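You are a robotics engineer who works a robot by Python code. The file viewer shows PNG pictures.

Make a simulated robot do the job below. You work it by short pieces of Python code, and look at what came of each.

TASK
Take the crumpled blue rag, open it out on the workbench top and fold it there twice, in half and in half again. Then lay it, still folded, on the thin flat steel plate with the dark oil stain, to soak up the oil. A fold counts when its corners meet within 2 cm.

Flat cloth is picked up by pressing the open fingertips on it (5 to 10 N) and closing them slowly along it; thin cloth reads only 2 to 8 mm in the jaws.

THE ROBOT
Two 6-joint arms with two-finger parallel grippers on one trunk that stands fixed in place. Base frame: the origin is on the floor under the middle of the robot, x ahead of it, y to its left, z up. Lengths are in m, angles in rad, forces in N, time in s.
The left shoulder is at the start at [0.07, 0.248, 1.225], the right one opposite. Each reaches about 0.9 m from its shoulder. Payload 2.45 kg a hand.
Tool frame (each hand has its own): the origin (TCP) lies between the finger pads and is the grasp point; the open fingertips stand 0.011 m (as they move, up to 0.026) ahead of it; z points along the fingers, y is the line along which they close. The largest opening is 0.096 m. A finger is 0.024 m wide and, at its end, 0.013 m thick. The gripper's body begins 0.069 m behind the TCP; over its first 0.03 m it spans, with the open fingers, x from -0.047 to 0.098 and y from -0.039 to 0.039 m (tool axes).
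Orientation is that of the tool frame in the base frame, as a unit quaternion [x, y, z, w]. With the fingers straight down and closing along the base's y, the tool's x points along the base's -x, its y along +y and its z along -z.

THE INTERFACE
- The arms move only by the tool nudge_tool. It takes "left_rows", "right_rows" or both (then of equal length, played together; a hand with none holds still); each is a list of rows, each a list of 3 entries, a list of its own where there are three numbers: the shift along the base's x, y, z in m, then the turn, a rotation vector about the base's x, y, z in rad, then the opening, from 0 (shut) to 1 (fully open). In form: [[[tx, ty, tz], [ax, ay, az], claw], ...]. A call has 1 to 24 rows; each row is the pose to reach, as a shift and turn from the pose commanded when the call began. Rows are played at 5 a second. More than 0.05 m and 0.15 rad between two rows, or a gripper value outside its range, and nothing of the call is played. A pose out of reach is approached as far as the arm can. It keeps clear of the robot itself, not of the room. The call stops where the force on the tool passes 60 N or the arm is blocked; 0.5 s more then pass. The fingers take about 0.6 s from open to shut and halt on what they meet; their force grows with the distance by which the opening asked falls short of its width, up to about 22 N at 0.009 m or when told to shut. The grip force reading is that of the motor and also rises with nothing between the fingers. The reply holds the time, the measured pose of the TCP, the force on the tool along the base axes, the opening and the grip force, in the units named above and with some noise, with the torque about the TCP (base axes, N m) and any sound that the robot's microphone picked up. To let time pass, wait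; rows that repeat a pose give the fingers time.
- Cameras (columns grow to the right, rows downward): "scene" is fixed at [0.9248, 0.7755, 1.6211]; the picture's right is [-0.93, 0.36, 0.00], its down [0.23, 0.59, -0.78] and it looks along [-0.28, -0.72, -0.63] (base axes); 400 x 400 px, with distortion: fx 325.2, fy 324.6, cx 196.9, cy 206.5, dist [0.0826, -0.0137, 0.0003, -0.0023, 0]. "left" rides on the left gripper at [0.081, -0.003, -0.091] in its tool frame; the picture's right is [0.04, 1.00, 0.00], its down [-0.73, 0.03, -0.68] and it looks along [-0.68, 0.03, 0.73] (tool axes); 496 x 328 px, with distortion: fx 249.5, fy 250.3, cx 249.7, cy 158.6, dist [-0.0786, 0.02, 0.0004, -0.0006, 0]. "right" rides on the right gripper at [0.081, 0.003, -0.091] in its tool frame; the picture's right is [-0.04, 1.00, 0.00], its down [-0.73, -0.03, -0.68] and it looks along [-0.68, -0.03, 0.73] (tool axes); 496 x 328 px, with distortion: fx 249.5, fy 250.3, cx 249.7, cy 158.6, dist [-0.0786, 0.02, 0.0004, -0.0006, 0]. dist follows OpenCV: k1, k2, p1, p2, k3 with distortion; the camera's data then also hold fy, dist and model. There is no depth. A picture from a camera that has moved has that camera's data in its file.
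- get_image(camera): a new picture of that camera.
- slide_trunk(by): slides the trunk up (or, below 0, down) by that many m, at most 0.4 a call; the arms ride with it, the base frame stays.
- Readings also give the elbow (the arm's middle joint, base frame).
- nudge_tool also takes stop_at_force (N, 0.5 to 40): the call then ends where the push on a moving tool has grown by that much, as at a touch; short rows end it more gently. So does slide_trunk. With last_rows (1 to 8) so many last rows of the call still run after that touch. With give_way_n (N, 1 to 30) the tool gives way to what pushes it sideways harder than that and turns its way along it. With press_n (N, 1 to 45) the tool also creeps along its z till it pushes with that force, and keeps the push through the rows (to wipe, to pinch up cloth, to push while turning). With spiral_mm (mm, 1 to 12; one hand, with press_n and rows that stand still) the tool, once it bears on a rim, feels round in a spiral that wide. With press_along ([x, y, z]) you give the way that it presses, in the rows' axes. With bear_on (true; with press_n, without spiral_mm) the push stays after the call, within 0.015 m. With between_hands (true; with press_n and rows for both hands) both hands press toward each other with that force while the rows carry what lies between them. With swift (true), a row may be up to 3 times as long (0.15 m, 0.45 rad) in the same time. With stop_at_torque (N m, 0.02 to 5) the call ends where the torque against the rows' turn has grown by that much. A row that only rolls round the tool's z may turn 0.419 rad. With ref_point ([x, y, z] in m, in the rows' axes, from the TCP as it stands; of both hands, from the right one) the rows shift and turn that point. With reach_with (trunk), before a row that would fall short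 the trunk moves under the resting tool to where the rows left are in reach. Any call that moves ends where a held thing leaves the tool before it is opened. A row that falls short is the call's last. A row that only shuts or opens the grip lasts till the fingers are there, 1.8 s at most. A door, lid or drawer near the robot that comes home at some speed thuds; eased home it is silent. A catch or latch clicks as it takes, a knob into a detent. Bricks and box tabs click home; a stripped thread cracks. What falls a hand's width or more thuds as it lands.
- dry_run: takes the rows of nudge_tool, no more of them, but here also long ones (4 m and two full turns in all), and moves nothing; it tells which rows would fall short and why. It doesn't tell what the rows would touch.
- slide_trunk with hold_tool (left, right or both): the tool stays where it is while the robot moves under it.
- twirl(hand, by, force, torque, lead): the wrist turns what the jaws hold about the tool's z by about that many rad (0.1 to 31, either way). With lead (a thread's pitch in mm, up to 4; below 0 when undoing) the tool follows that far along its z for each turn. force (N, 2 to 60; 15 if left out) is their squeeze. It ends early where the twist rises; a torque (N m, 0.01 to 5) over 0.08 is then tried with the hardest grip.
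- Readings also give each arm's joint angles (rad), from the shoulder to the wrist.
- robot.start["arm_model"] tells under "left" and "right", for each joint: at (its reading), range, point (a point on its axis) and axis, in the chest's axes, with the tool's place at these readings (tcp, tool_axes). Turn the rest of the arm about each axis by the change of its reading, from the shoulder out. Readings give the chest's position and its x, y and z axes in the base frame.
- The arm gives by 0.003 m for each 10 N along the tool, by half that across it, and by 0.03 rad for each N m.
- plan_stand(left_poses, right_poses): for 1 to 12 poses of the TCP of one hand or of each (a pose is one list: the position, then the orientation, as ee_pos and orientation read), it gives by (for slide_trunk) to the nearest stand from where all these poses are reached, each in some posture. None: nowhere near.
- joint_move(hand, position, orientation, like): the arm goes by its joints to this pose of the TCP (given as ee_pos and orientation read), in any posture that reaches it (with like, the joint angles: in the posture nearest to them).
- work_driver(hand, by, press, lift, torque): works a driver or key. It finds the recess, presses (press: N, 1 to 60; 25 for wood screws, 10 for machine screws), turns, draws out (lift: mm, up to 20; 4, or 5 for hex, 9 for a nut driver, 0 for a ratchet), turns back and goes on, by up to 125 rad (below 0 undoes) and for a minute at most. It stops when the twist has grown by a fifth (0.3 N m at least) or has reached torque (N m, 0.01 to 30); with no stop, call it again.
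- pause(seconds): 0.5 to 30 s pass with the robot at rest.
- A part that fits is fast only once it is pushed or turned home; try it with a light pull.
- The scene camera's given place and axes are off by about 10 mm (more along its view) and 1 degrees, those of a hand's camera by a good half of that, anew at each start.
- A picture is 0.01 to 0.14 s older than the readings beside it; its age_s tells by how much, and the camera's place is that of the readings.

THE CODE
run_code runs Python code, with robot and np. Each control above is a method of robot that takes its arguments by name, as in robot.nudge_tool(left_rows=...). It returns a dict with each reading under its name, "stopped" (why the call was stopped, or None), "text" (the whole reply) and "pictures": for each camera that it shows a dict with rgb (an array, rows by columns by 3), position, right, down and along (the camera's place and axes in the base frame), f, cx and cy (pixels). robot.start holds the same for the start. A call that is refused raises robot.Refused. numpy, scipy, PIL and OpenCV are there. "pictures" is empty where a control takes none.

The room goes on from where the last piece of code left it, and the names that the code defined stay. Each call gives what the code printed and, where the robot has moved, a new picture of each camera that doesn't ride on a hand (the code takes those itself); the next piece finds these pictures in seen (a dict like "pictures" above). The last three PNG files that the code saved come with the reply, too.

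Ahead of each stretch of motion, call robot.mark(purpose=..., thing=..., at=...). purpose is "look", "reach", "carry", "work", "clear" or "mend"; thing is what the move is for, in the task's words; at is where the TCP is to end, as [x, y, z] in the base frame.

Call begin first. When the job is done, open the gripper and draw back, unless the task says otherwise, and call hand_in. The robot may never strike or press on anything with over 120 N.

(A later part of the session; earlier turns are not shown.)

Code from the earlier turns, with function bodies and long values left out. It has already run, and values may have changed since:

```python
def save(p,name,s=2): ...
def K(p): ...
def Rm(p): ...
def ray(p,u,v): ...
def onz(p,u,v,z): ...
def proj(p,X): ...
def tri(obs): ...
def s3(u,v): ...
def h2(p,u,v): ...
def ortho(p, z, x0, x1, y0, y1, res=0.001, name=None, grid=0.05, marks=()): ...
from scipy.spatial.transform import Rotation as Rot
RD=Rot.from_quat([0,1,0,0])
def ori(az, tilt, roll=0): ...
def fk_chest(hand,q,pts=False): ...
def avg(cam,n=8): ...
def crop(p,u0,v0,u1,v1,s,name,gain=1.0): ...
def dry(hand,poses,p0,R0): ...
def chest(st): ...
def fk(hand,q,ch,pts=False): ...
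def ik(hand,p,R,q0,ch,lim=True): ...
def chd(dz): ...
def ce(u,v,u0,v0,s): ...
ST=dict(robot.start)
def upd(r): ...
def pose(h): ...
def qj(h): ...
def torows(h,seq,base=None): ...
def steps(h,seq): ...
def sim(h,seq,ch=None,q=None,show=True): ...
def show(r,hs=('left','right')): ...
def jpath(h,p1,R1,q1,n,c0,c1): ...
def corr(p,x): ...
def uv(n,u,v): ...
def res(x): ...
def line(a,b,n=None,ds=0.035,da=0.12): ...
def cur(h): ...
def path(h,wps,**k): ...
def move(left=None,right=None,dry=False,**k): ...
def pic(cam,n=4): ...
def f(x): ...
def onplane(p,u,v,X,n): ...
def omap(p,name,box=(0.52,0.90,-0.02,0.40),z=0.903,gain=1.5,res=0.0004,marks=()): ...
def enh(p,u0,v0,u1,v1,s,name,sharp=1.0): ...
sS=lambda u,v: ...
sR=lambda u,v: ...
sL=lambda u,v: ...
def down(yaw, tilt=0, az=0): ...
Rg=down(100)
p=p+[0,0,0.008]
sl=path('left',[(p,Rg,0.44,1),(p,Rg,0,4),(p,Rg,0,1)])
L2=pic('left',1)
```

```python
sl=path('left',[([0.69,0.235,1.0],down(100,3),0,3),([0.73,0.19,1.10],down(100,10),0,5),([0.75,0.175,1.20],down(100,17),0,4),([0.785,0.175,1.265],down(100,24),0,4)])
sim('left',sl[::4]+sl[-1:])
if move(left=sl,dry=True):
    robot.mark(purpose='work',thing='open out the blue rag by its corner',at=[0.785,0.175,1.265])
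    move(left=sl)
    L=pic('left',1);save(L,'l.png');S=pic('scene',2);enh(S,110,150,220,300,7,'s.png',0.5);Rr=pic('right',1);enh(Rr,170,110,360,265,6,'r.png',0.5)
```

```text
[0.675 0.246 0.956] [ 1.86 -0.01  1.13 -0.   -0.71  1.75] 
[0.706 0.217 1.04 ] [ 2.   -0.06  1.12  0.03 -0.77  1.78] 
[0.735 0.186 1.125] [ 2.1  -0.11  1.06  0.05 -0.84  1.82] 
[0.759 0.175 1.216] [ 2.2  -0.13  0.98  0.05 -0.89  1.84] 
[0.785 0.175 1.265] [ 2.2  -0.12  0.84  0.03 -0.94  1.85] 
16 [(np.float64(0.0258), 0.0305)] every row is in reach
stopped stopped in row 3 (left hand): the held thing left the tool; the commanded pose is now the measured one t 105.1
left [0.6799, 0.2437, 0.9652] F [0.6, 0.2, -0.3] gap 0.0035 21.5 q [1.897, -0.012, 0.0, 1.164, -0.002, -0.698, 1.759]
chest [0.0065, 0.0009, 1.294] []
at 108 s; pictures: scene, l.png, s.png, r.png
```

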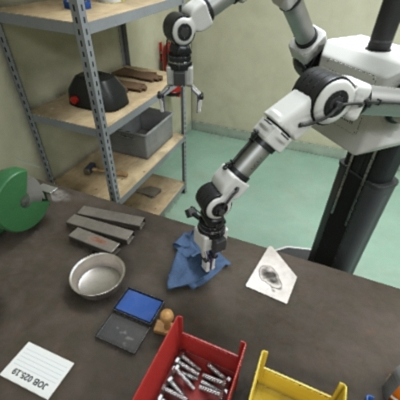

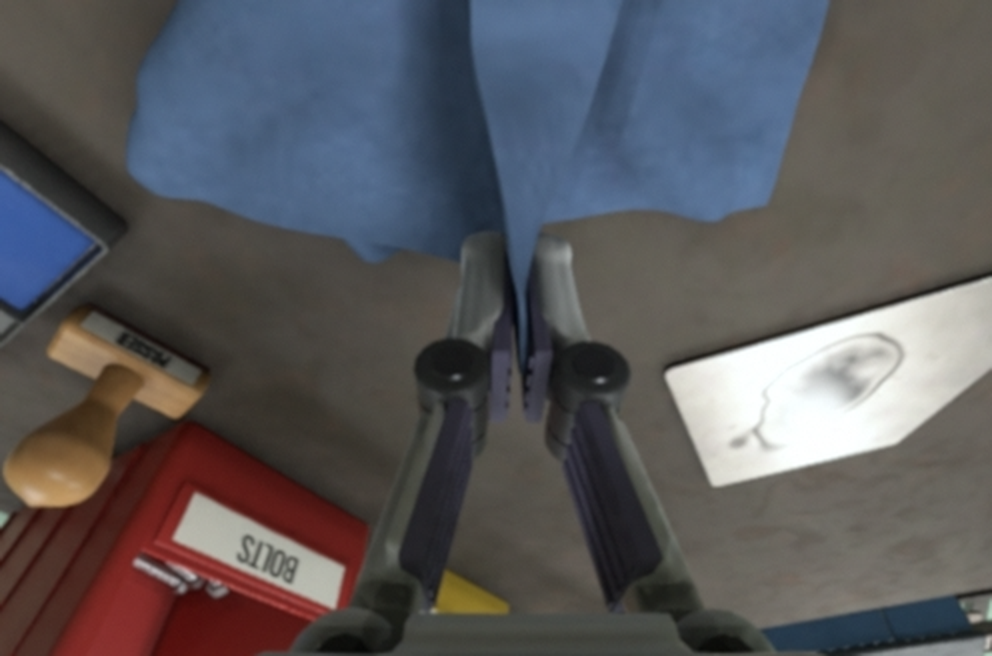

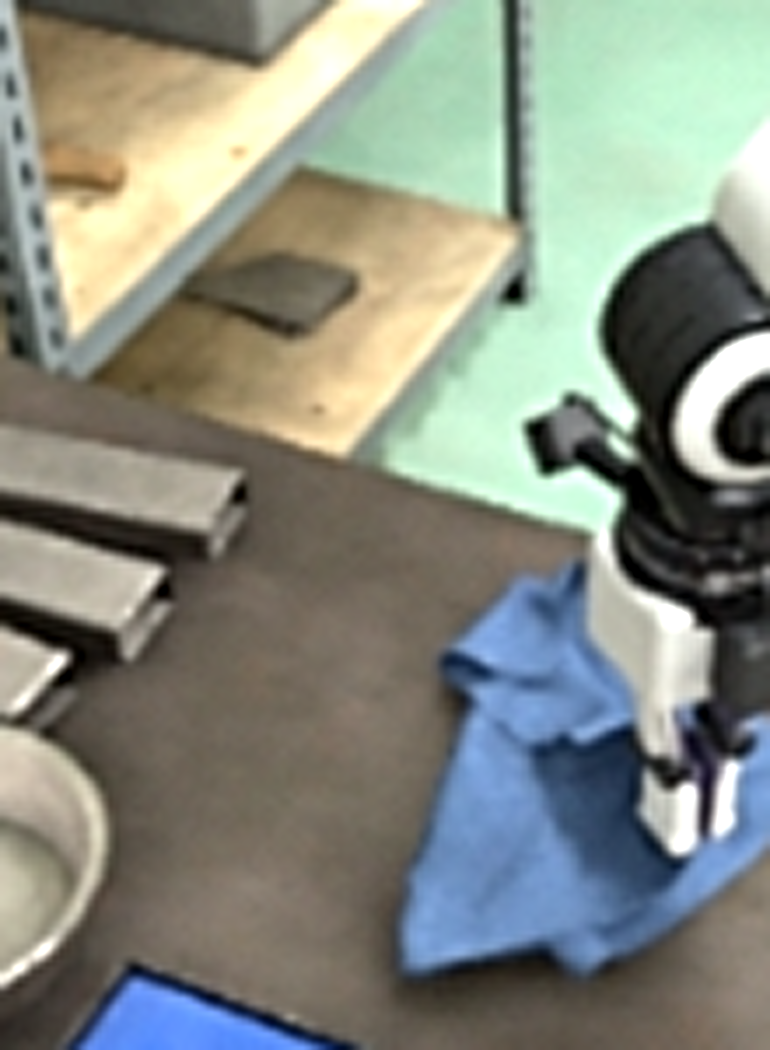

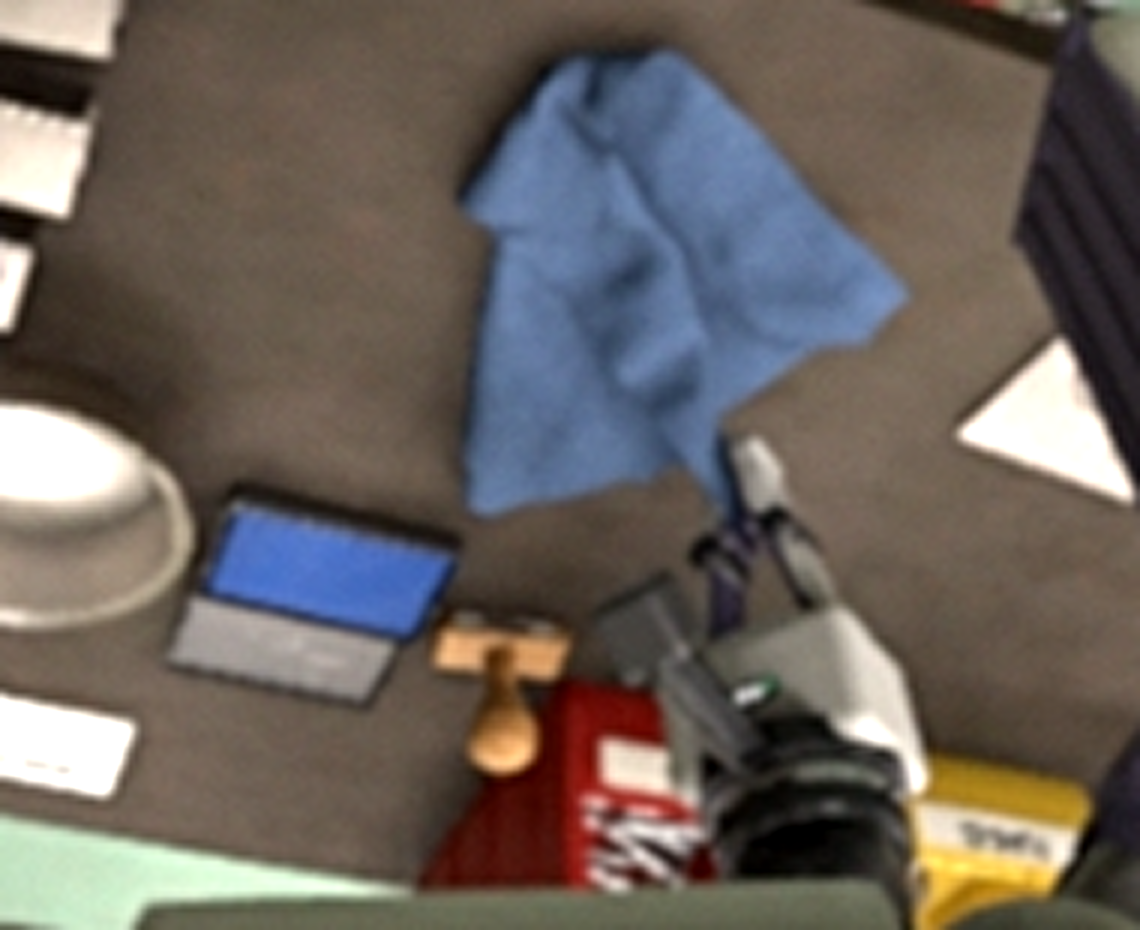

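```python
sl=path('left',[([0.69,0.235,1.0],down(100,3),0,2),([0.73,0.19,1.10],down(100,10),0,5),([0.75,0.175,1.20],down(100,17),0,4),([0.785,0.175,1.265],down(100,24),0,4)])
move(left=sl)
L=pic('left',1);save(L,'l.png');S=pic('scene',2);enh(S,110,150,220,300,7,'s.png',0.5);Rr=pic('right',1);enh(Rr,170,110,360,265,6,'r.png',0.5)
```

```text
stopped None t 116.1
left [0.7846, 0.1736, 1.2634] F [0.2, 0.0, -0.3] gap 0.0019 21.4 q [2.225, -0.126, 0.0, 0.878, 0.031, -0.925, 1.847]
chest [0.0061, -0.0002, 1.295] []
at 119 s; pictures: scene, l.png, s.png, r.png
```

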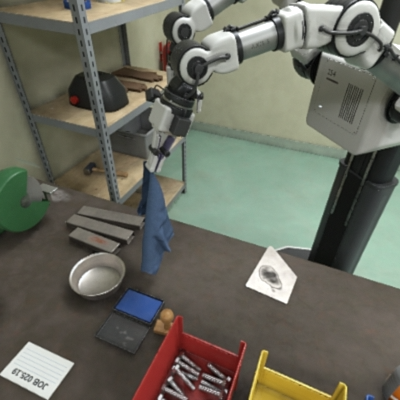

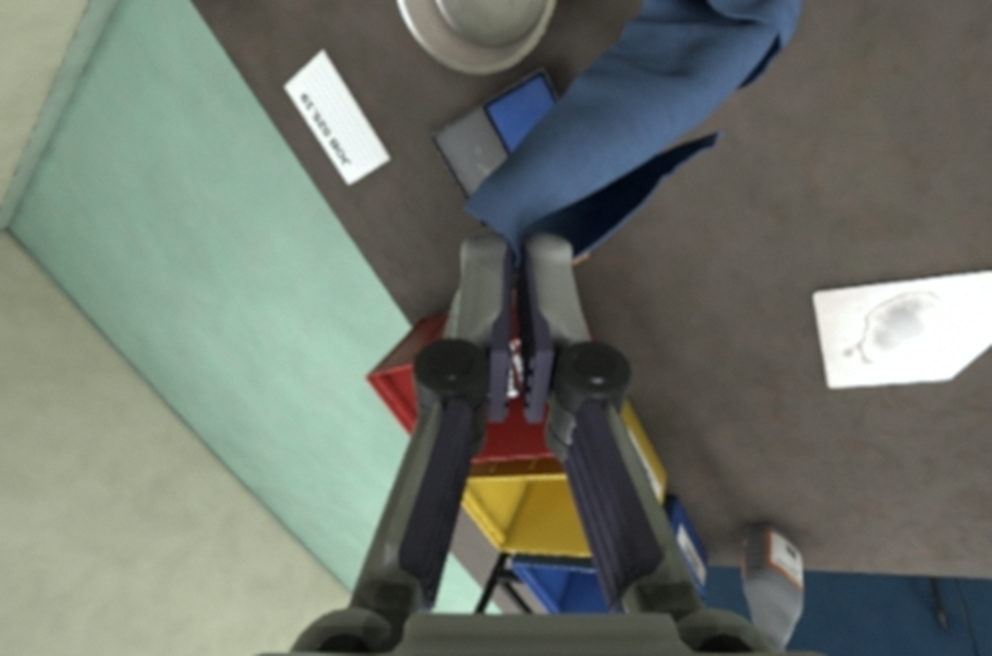

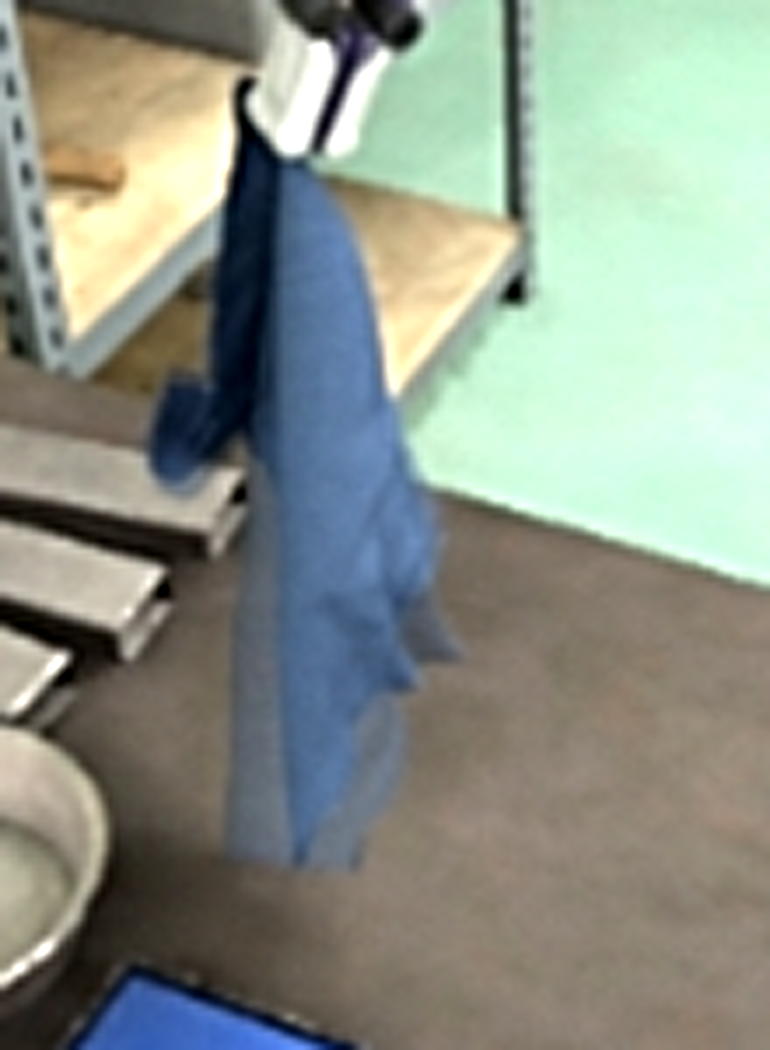

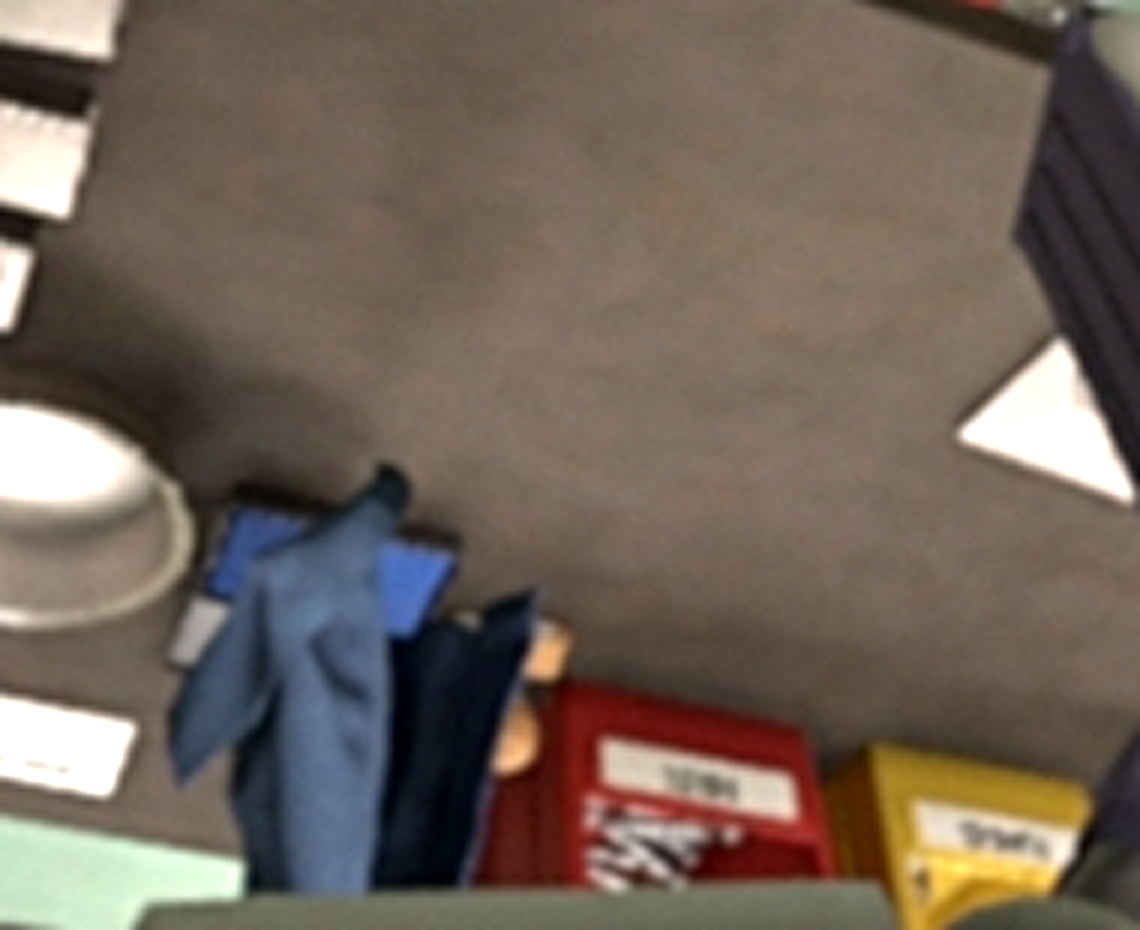

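```python
import time
time.sleep(2)
L=pic('left',1);S=pic('scene',1);Rr=pic('right',1)
enh(L,200,0,440,160,5,'l.png',0.4);enh(S,115,150,205,290,7,'s.png',0.4);enh(Rr,170,150,300,265,7,'r.png',0.4)
```

```text
at 124 s; pictures: l.png, s.png, r.png
```

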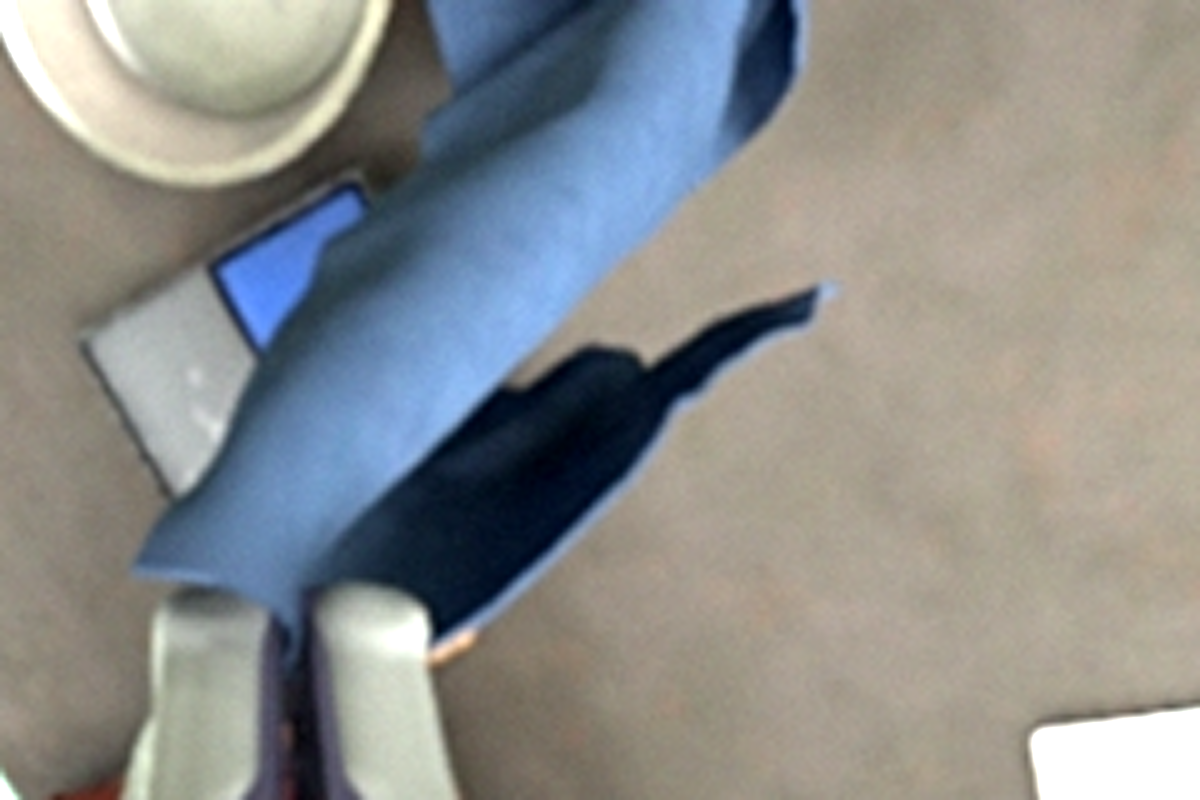

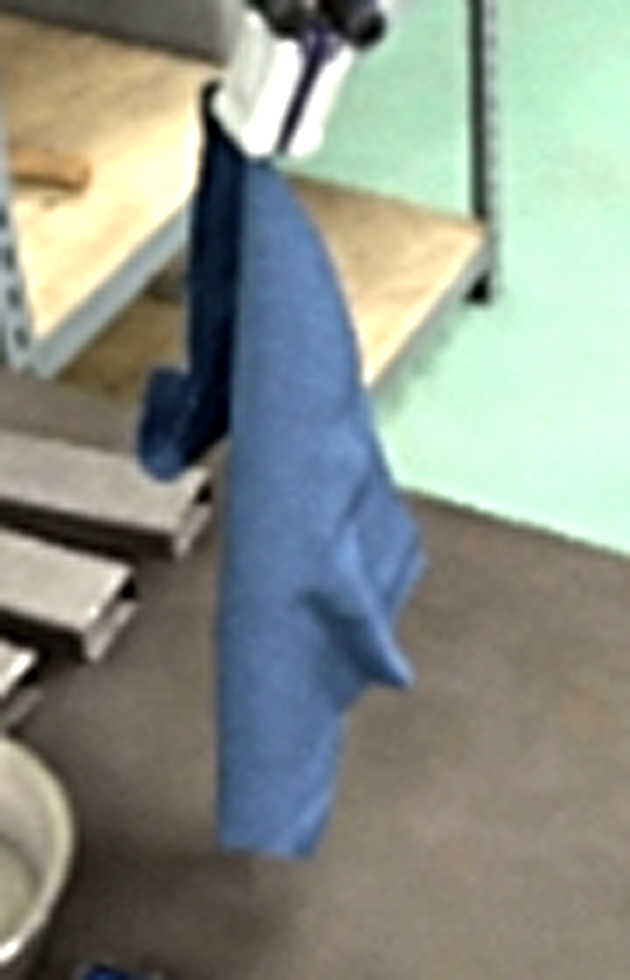

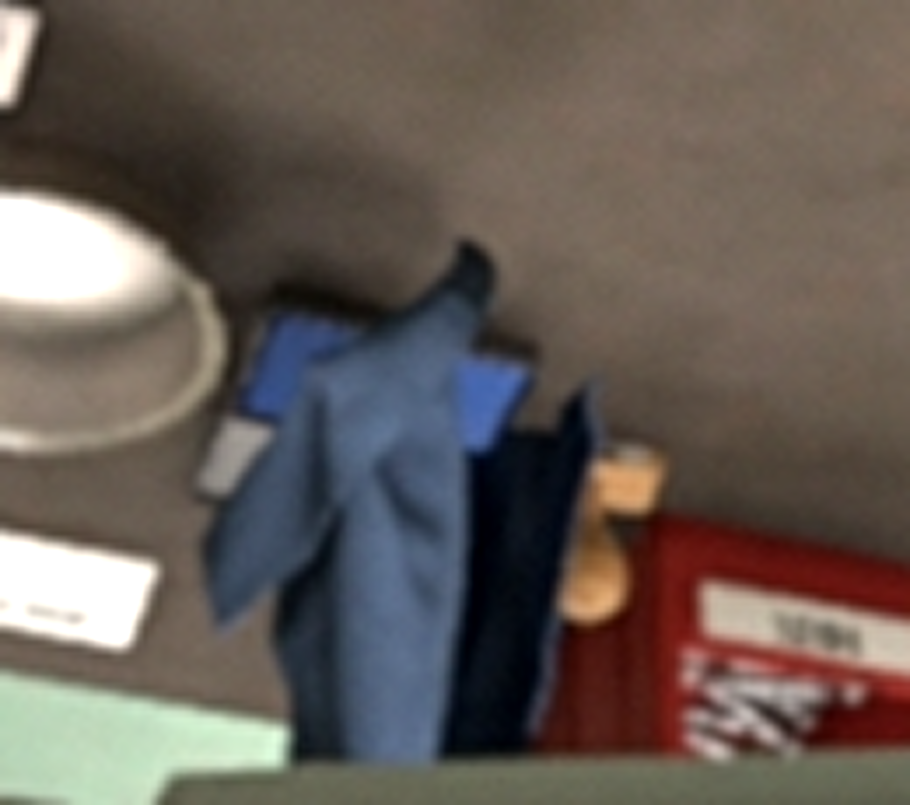

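```python
sS=lambda u,v:(S,*ce(u,v,115,150,7));sR=lambda u,v:(Rr,*ce(u,v,170,150,7));sL=lambda u,v:(L,*ce(u,v,200,0,5))
p,R=pose('left');G=p+R.as_matrix()[:,2]*0.015;print(G)
for n,o in dict(C=[sL(835,288),sR(590,378),sS(412,688)],bot=[sR(465,243),sS(315,855)],bot2=[sR(465,243),sS(425,562)],bot3=[sL(800,30),sS(425,562)],bot4=[sL(800,60),sR(490,280)],cr1=[sL(600,348),sR(520,432),sS(315,855)],cr1b=[sR(520,432),sS(220,850)],A=[sR(220,632),sS(152,372)],A2=[sR(205,545),sS(160,478)],top=[sL(135,572),sS(210,88)]).items():
    X,e=tri(o);print(n,X,e,np.linalg.norm(X-G).round(3))
```

```text
[0.7907 0.1736 1.2497]
C [0.7504 0.1849 0.9996] [0.0164, 0.0118, 0.0119] 0.254
bot [0.8043 0.2015 0.9274] [0.001, 0.001] 0.324
bot2 [0.7485 0.1303 1.0043] [0.0161, 0.0161] 0.253
bot3 [0.7529 0.1284 1.0005] [0.0207, 0.0207] 0.256
bot4 [0.7645 0.1297 1.0141] [0.006, 0.006] 0.241
cr1 [0.8006 0.2306 0.9732] [0.0169, 0.0133, 0.0122] 0.282
cr1b [0.8244 0.2402 0.9802] [0.0214, 0.0214] 0.28
A [0.8265 0.1218 1.1144] [0.0019, 0.0019] 0.149
A2 [0.8366 0.1331 1.0785] [0.0046, 0.0046] 0.182
top [0.8051 0.1608 1.2517] [0.0009, 0.0009] 0.019
at 124 s; pictures: none, as the robot has not moved
```

```python
sl=path('left',[([0.812,0.18,1.27],down(42,28),0,10),([0.80,0.18,1.245],down(42,26),0,2),([0.755,0.182,1.20],down(42,21),0,2),([0.55,0.19,0.975],down(42,2),0,8),([0.525,0.19,0.943],down(42,0),0,2)])
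sim('left',sl[::4]+sl[-1:])
if move(left=sl,dry=True):
    robot.mark(purpose='work',thing='open out the blue rag on the workbench top',at=[0.525,0.19,0.943])
    move(left=sl)
    L=pic('left',1);save(L,'l.png');S=pic('scene',2);omap(S,'o1.png',(0.48,0.90,-0.02,0.40));Rr=pic('right',1);omap(Rr,'o2.png',(0.48,0.90,-0.02,0.40))
```

```text
[0.787 0.174 1.264] [ 2.19 -0.12  0.83  0.02 -0.94  1.74] 
[0.798 0.177 1.267] [ 2.17 -0.12  0.78  0.01 -0.93  1.35] 
[0.809 0.179 1.269] [ 2.14 -0.11  0.73  0.01 -0.93  0.94] 
[0.778 0.181 1.223] [ 2.2  -0.11  0.97  0.03 -0.82  0.82] 
[0.678 0.185 1.116] [ 2.25 -0.14  1.43  0.11 -0.58  0.77] 
[0.576 0.189 1.003] [ 2.16 -0.16  1.71  0.22 -0.37  0.67] 
[0.525 0.19  0.943] [ 2.06 -0.17  1.8   0.31 -0.27  0.59] 
24 [(np.float64(0.0381), 0.1009)] every row is in reach
stopped None t 133.5
left [0.5244, 0.1901, 0.9441] F [-0.2, -0.2, 0.9] gap 0.0013 22.4 q [2.073, -0.178, 0.0, 1.81, 0.328, -0.269, 0.579]
chest [0.0056, -0.0002, 1.295] []
at 134 s; pictures: scene, l.png, o1.png, o2.png
```

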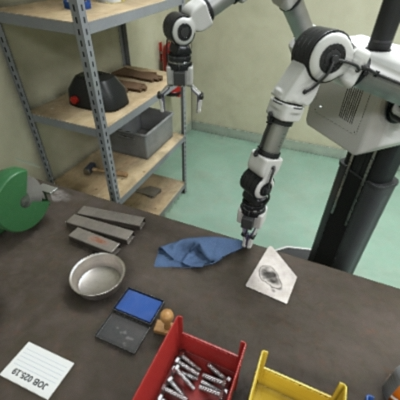

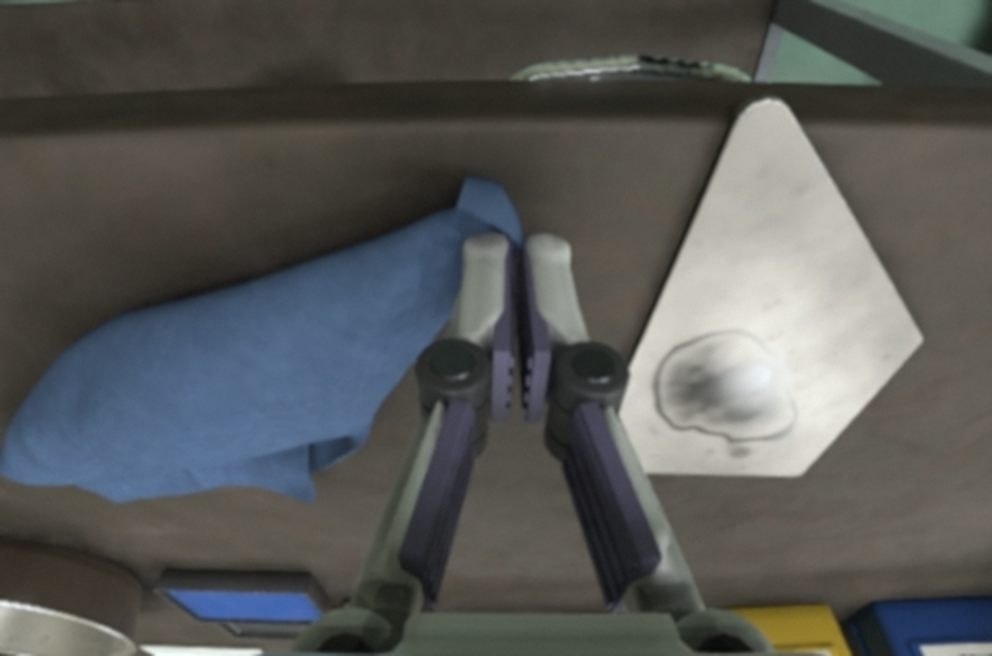

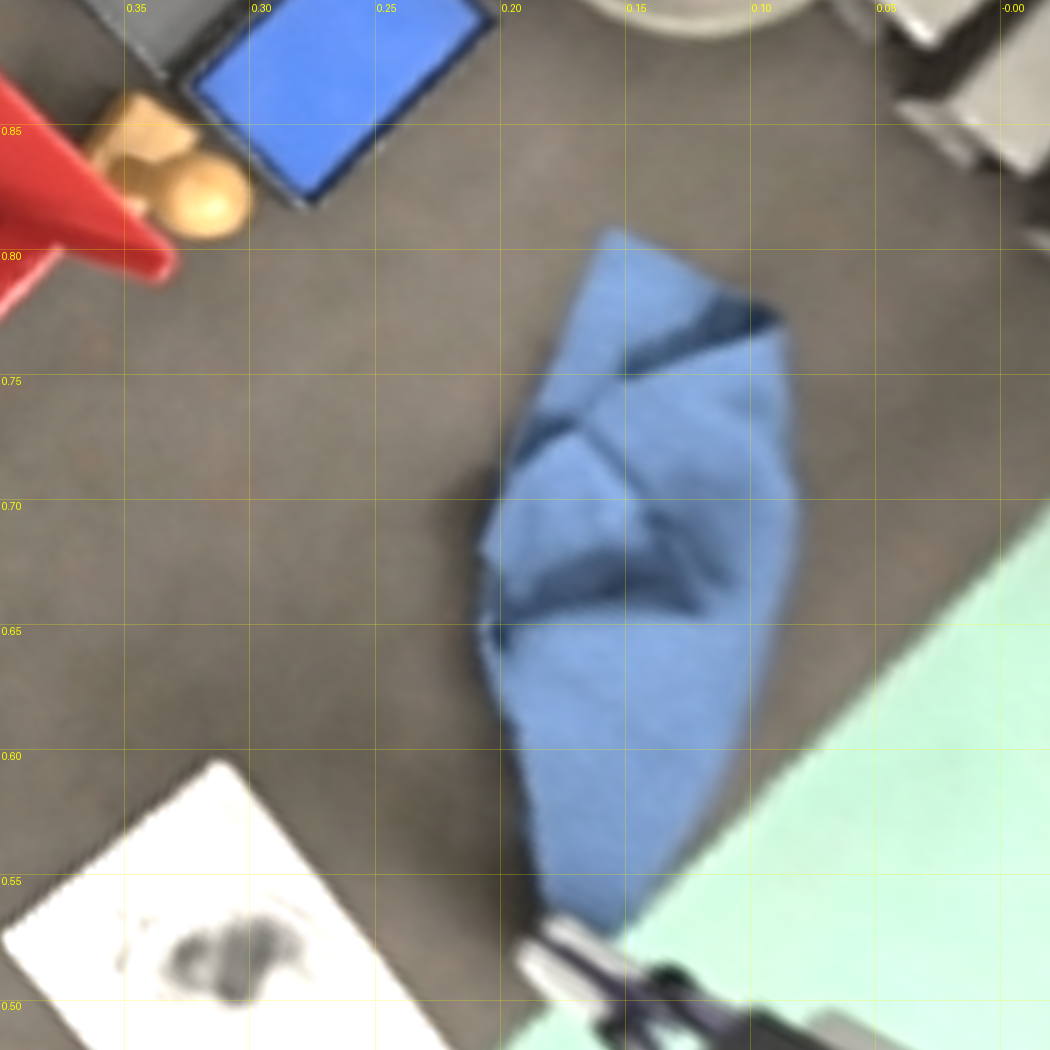

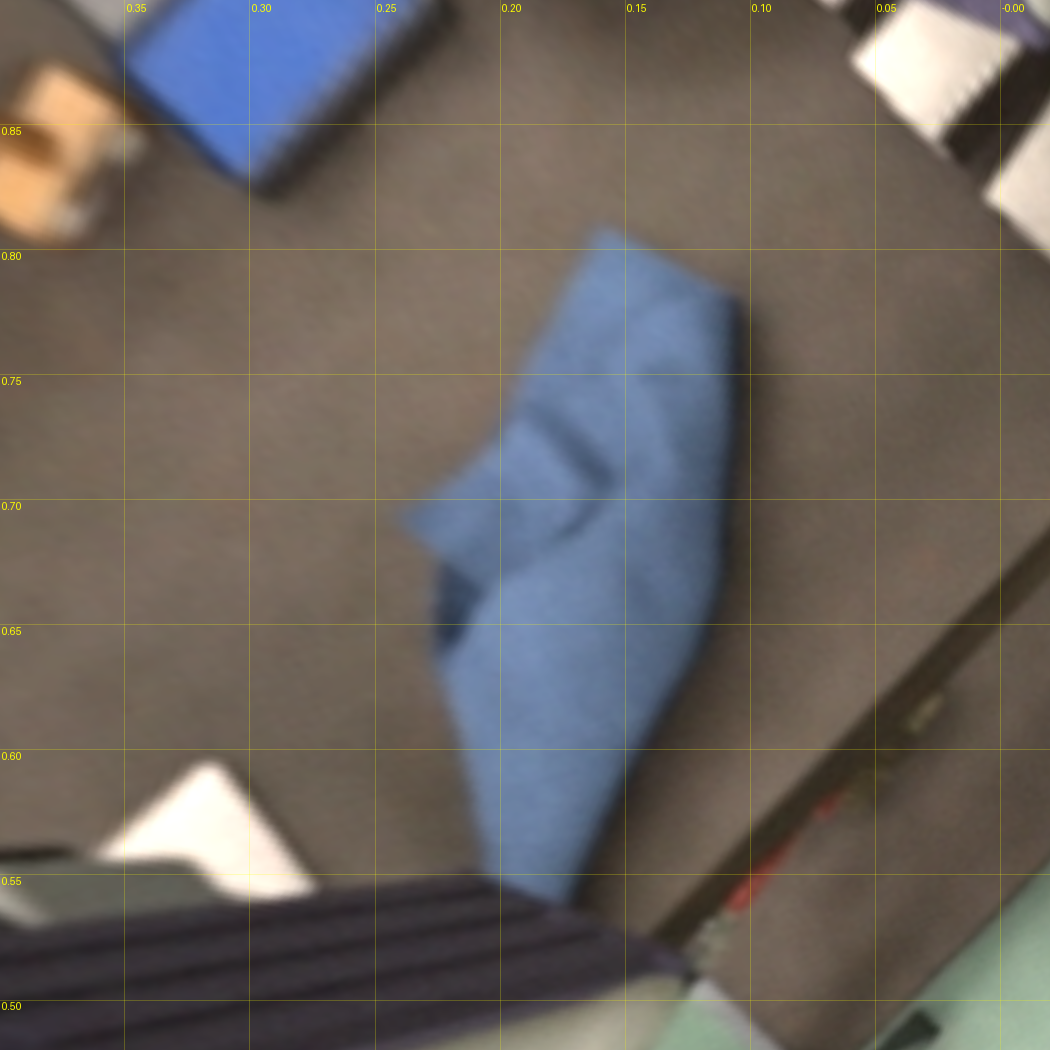

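```python
L=pic('left',3);S=pic('scene',6);Rr=pic('right',4)
enh(L,0,75,280,265,5,'l.png',0.6);enh(S,148,222,262,278,12,'s.png',0.8);enh(Rr,225,115,365,205,10,'r.png',0.8)
```

```text
at 134 s; pictures: l.png, s.png, r.png
```

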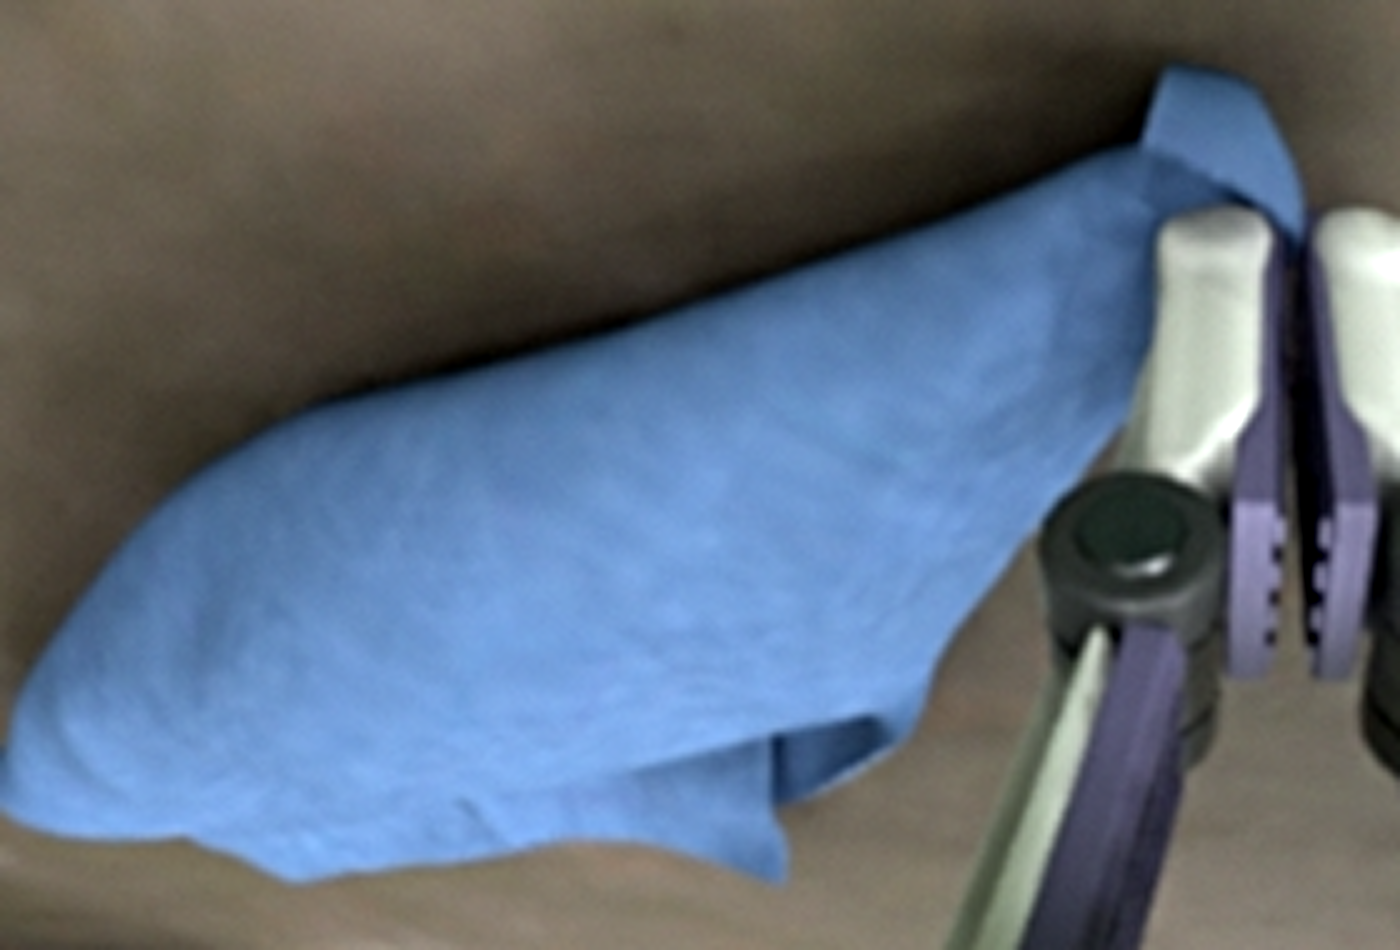

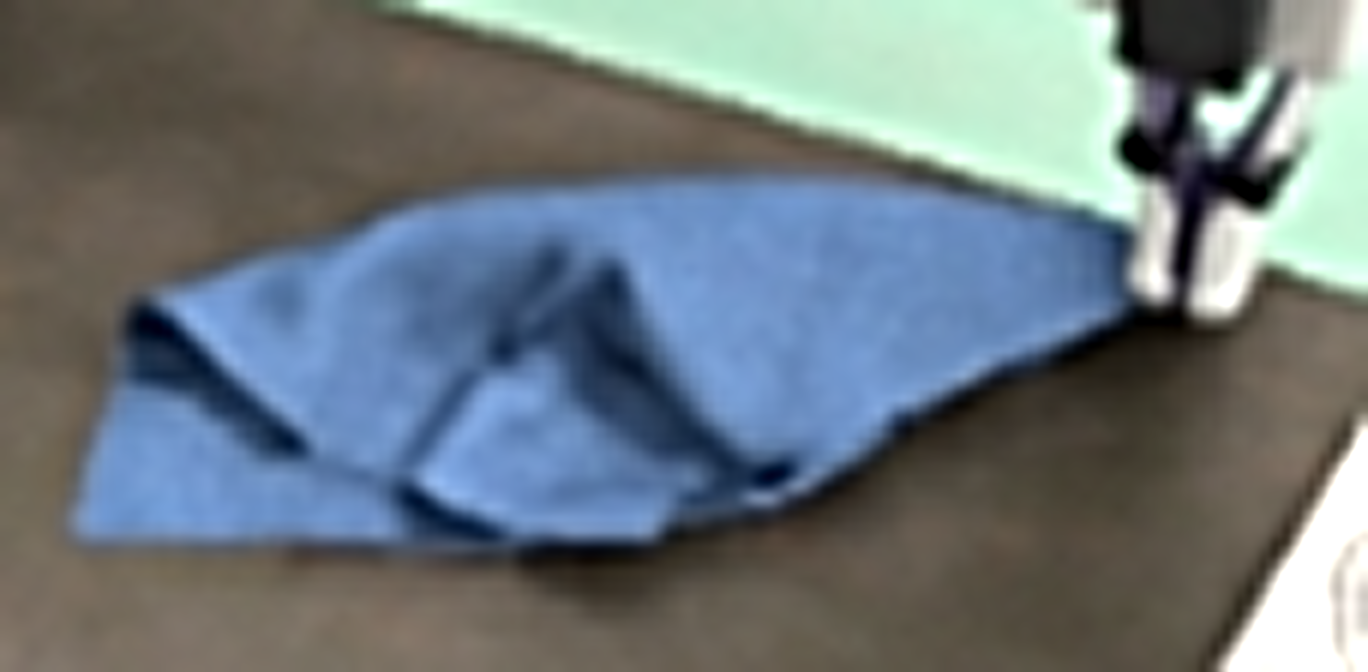

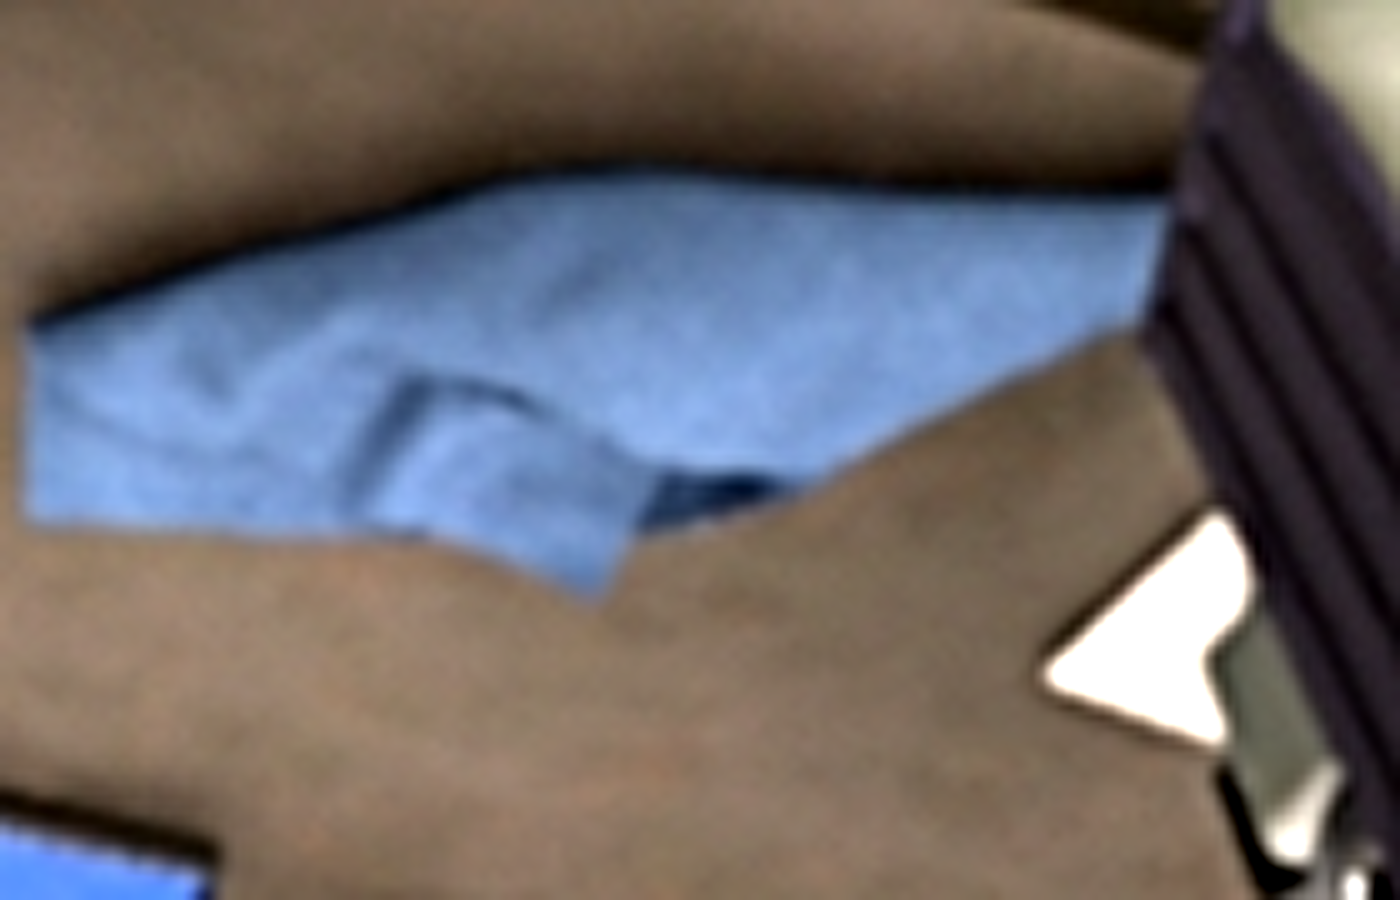

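```python
sS=lambda u,v:(S,*ce(u,v,148,222,12));sR=lambda u,v:(Rr,*ce(u,v,225,115,10));sL=lambda u,v:(L,*ce(u,v,0,75,5))
for n,o in dict(T=[sL(785,885),sR(598,603),sS(662,540)],T2=[sL(295,882),sR(365,525),sS(415,480)],pk=[sL(905,740),sR(790,497),sS(790,500)],D=[sR(25,522),sS(72,540)]).items(): print(n,*tri(o))
p,R=pose('left')
sl=path('left',[(p+[-0.004,0,-0.008],R,0.1,1),(p+[-0.008,0,-0.006],R,0.35,1),(p+[-0.008,0,0.03],R,0.5,2),([0.59,0.205,1.02],down(65),0.55,4),([0.68,0.22,1.02],down(90),0.55,4)])
if move(left=sl,dry=True):
    robot.mark(purpose='reach',thing='corner of the blue rag',at=[0.68,0.22,0.94])
    move(left=sl)
    L=pic('left',2);save(L,'l.png');S=pic('scene',2);omap(S,'o1.png',(0.48,0.90,-0.02,0.40))
```

```text
T [0.6863 0.2225 0.9208] [0.0019, 0.0022, 0.0017]
T2 [0.7305 0.167  0.9234] [0.0184, 0.0072, 0.0152]
pk [0.6423 0.2165 0.9106] [0.001, 0.0052, 0.0057]
D [0.8097 0.1587 0.9043] [0.0002, 0.0002]
12 [(np.float64(0.0228), 0.1091)] every row is in reach
stopped None t 136.4
left [0.6803, 0.2209, 1.0216] F [-0.4, 0.7, -0.8] gap 0.0524 0.0 q [1.997, -0.051, 0.0, 1.178, 0.031, -0.812, 1.595]
chest [0.0066, 0.001, 1.2956] []
at 136 s; pictures: scene, l.png, o1.png
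```

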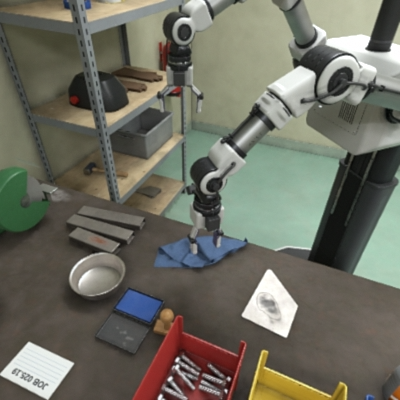

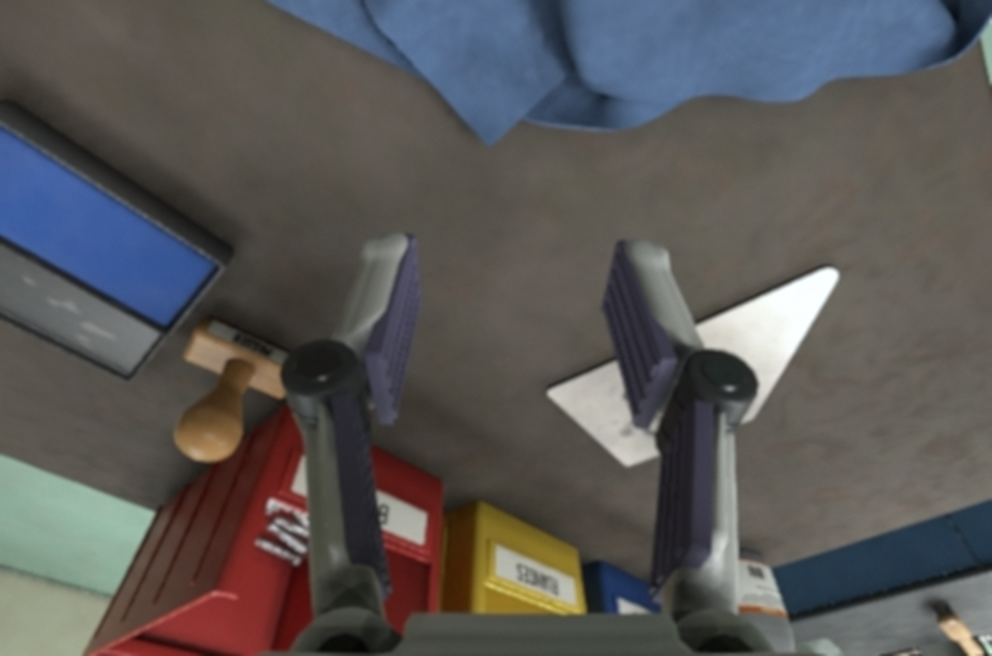

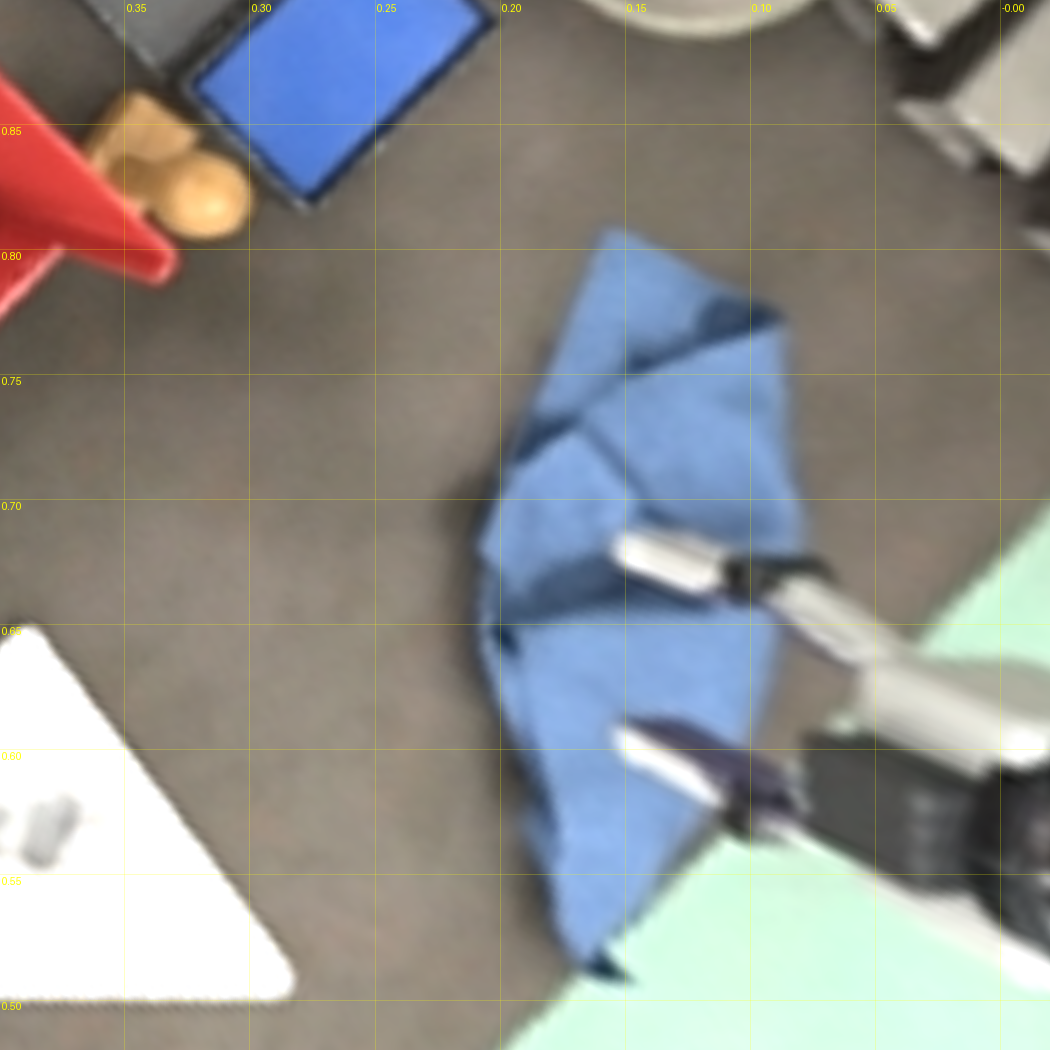

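```python
print(ST['text'])
S=pic('scene',6);omap(S,'o1.png',(0.40,0.95,-0.05,0.60),gain=1.1,res=0.0006)
omap(L,'o2.png',(0.6,0.76,0.15,0.31),0.92,res=0.0002,marks=[pose('left')[0]])
Rr=pic('right',2);save(Rr,'r.png')
```

```text
time_s: 136.4
left_ee_pos: [0.6803, 0.2209, 1.0216]
left_orientation: [-0.707, 0.707, -0.001, 0.0]
left_contact_force: [-0.4, 0.7, -0.8]
left_moment: [-0.02, 0.04, 0.0]
left_finger_gap: 0.0524
left_finger_force: 0.0
left_joint angles: [1.997, -0.051, 0.0, 1.178, 0.031, -0.812, 1.595]
left_elbow: [0.4258, 0.2319, 1.4216]
right_ee_pos: [0.6199, -0.1291, 1.2408]
right_orientation: [-0.559, 0.829, -0.002, -0.002]
right_contact_force: [0.3, 0.4, 0.1]
right_moment: [0.01, 0.01, -0.01]
right_finger_gap: 0.0958
right_finger_force: 0.1
right_joint angles: [2.47, -0.253, 0.0, 1.346, 0.215, -1.112, -1.121]
right_elbow: [0.321, -0.1505, 1.5592]
left joints allow a turn about the tool's z of: [4.538, -1.396]
trunk travel left (down, up): [-0.779, 0.061]
chest position: [0.0066, 0.001, 1.2956]
chest axes: [[1.0, 0.0, -0.0052], [0.0, 1.0, -0.0006], [0.0052, 0.0006, 1.0]]
at 136 s; pictures: o1.png, o2.png, r.png
```

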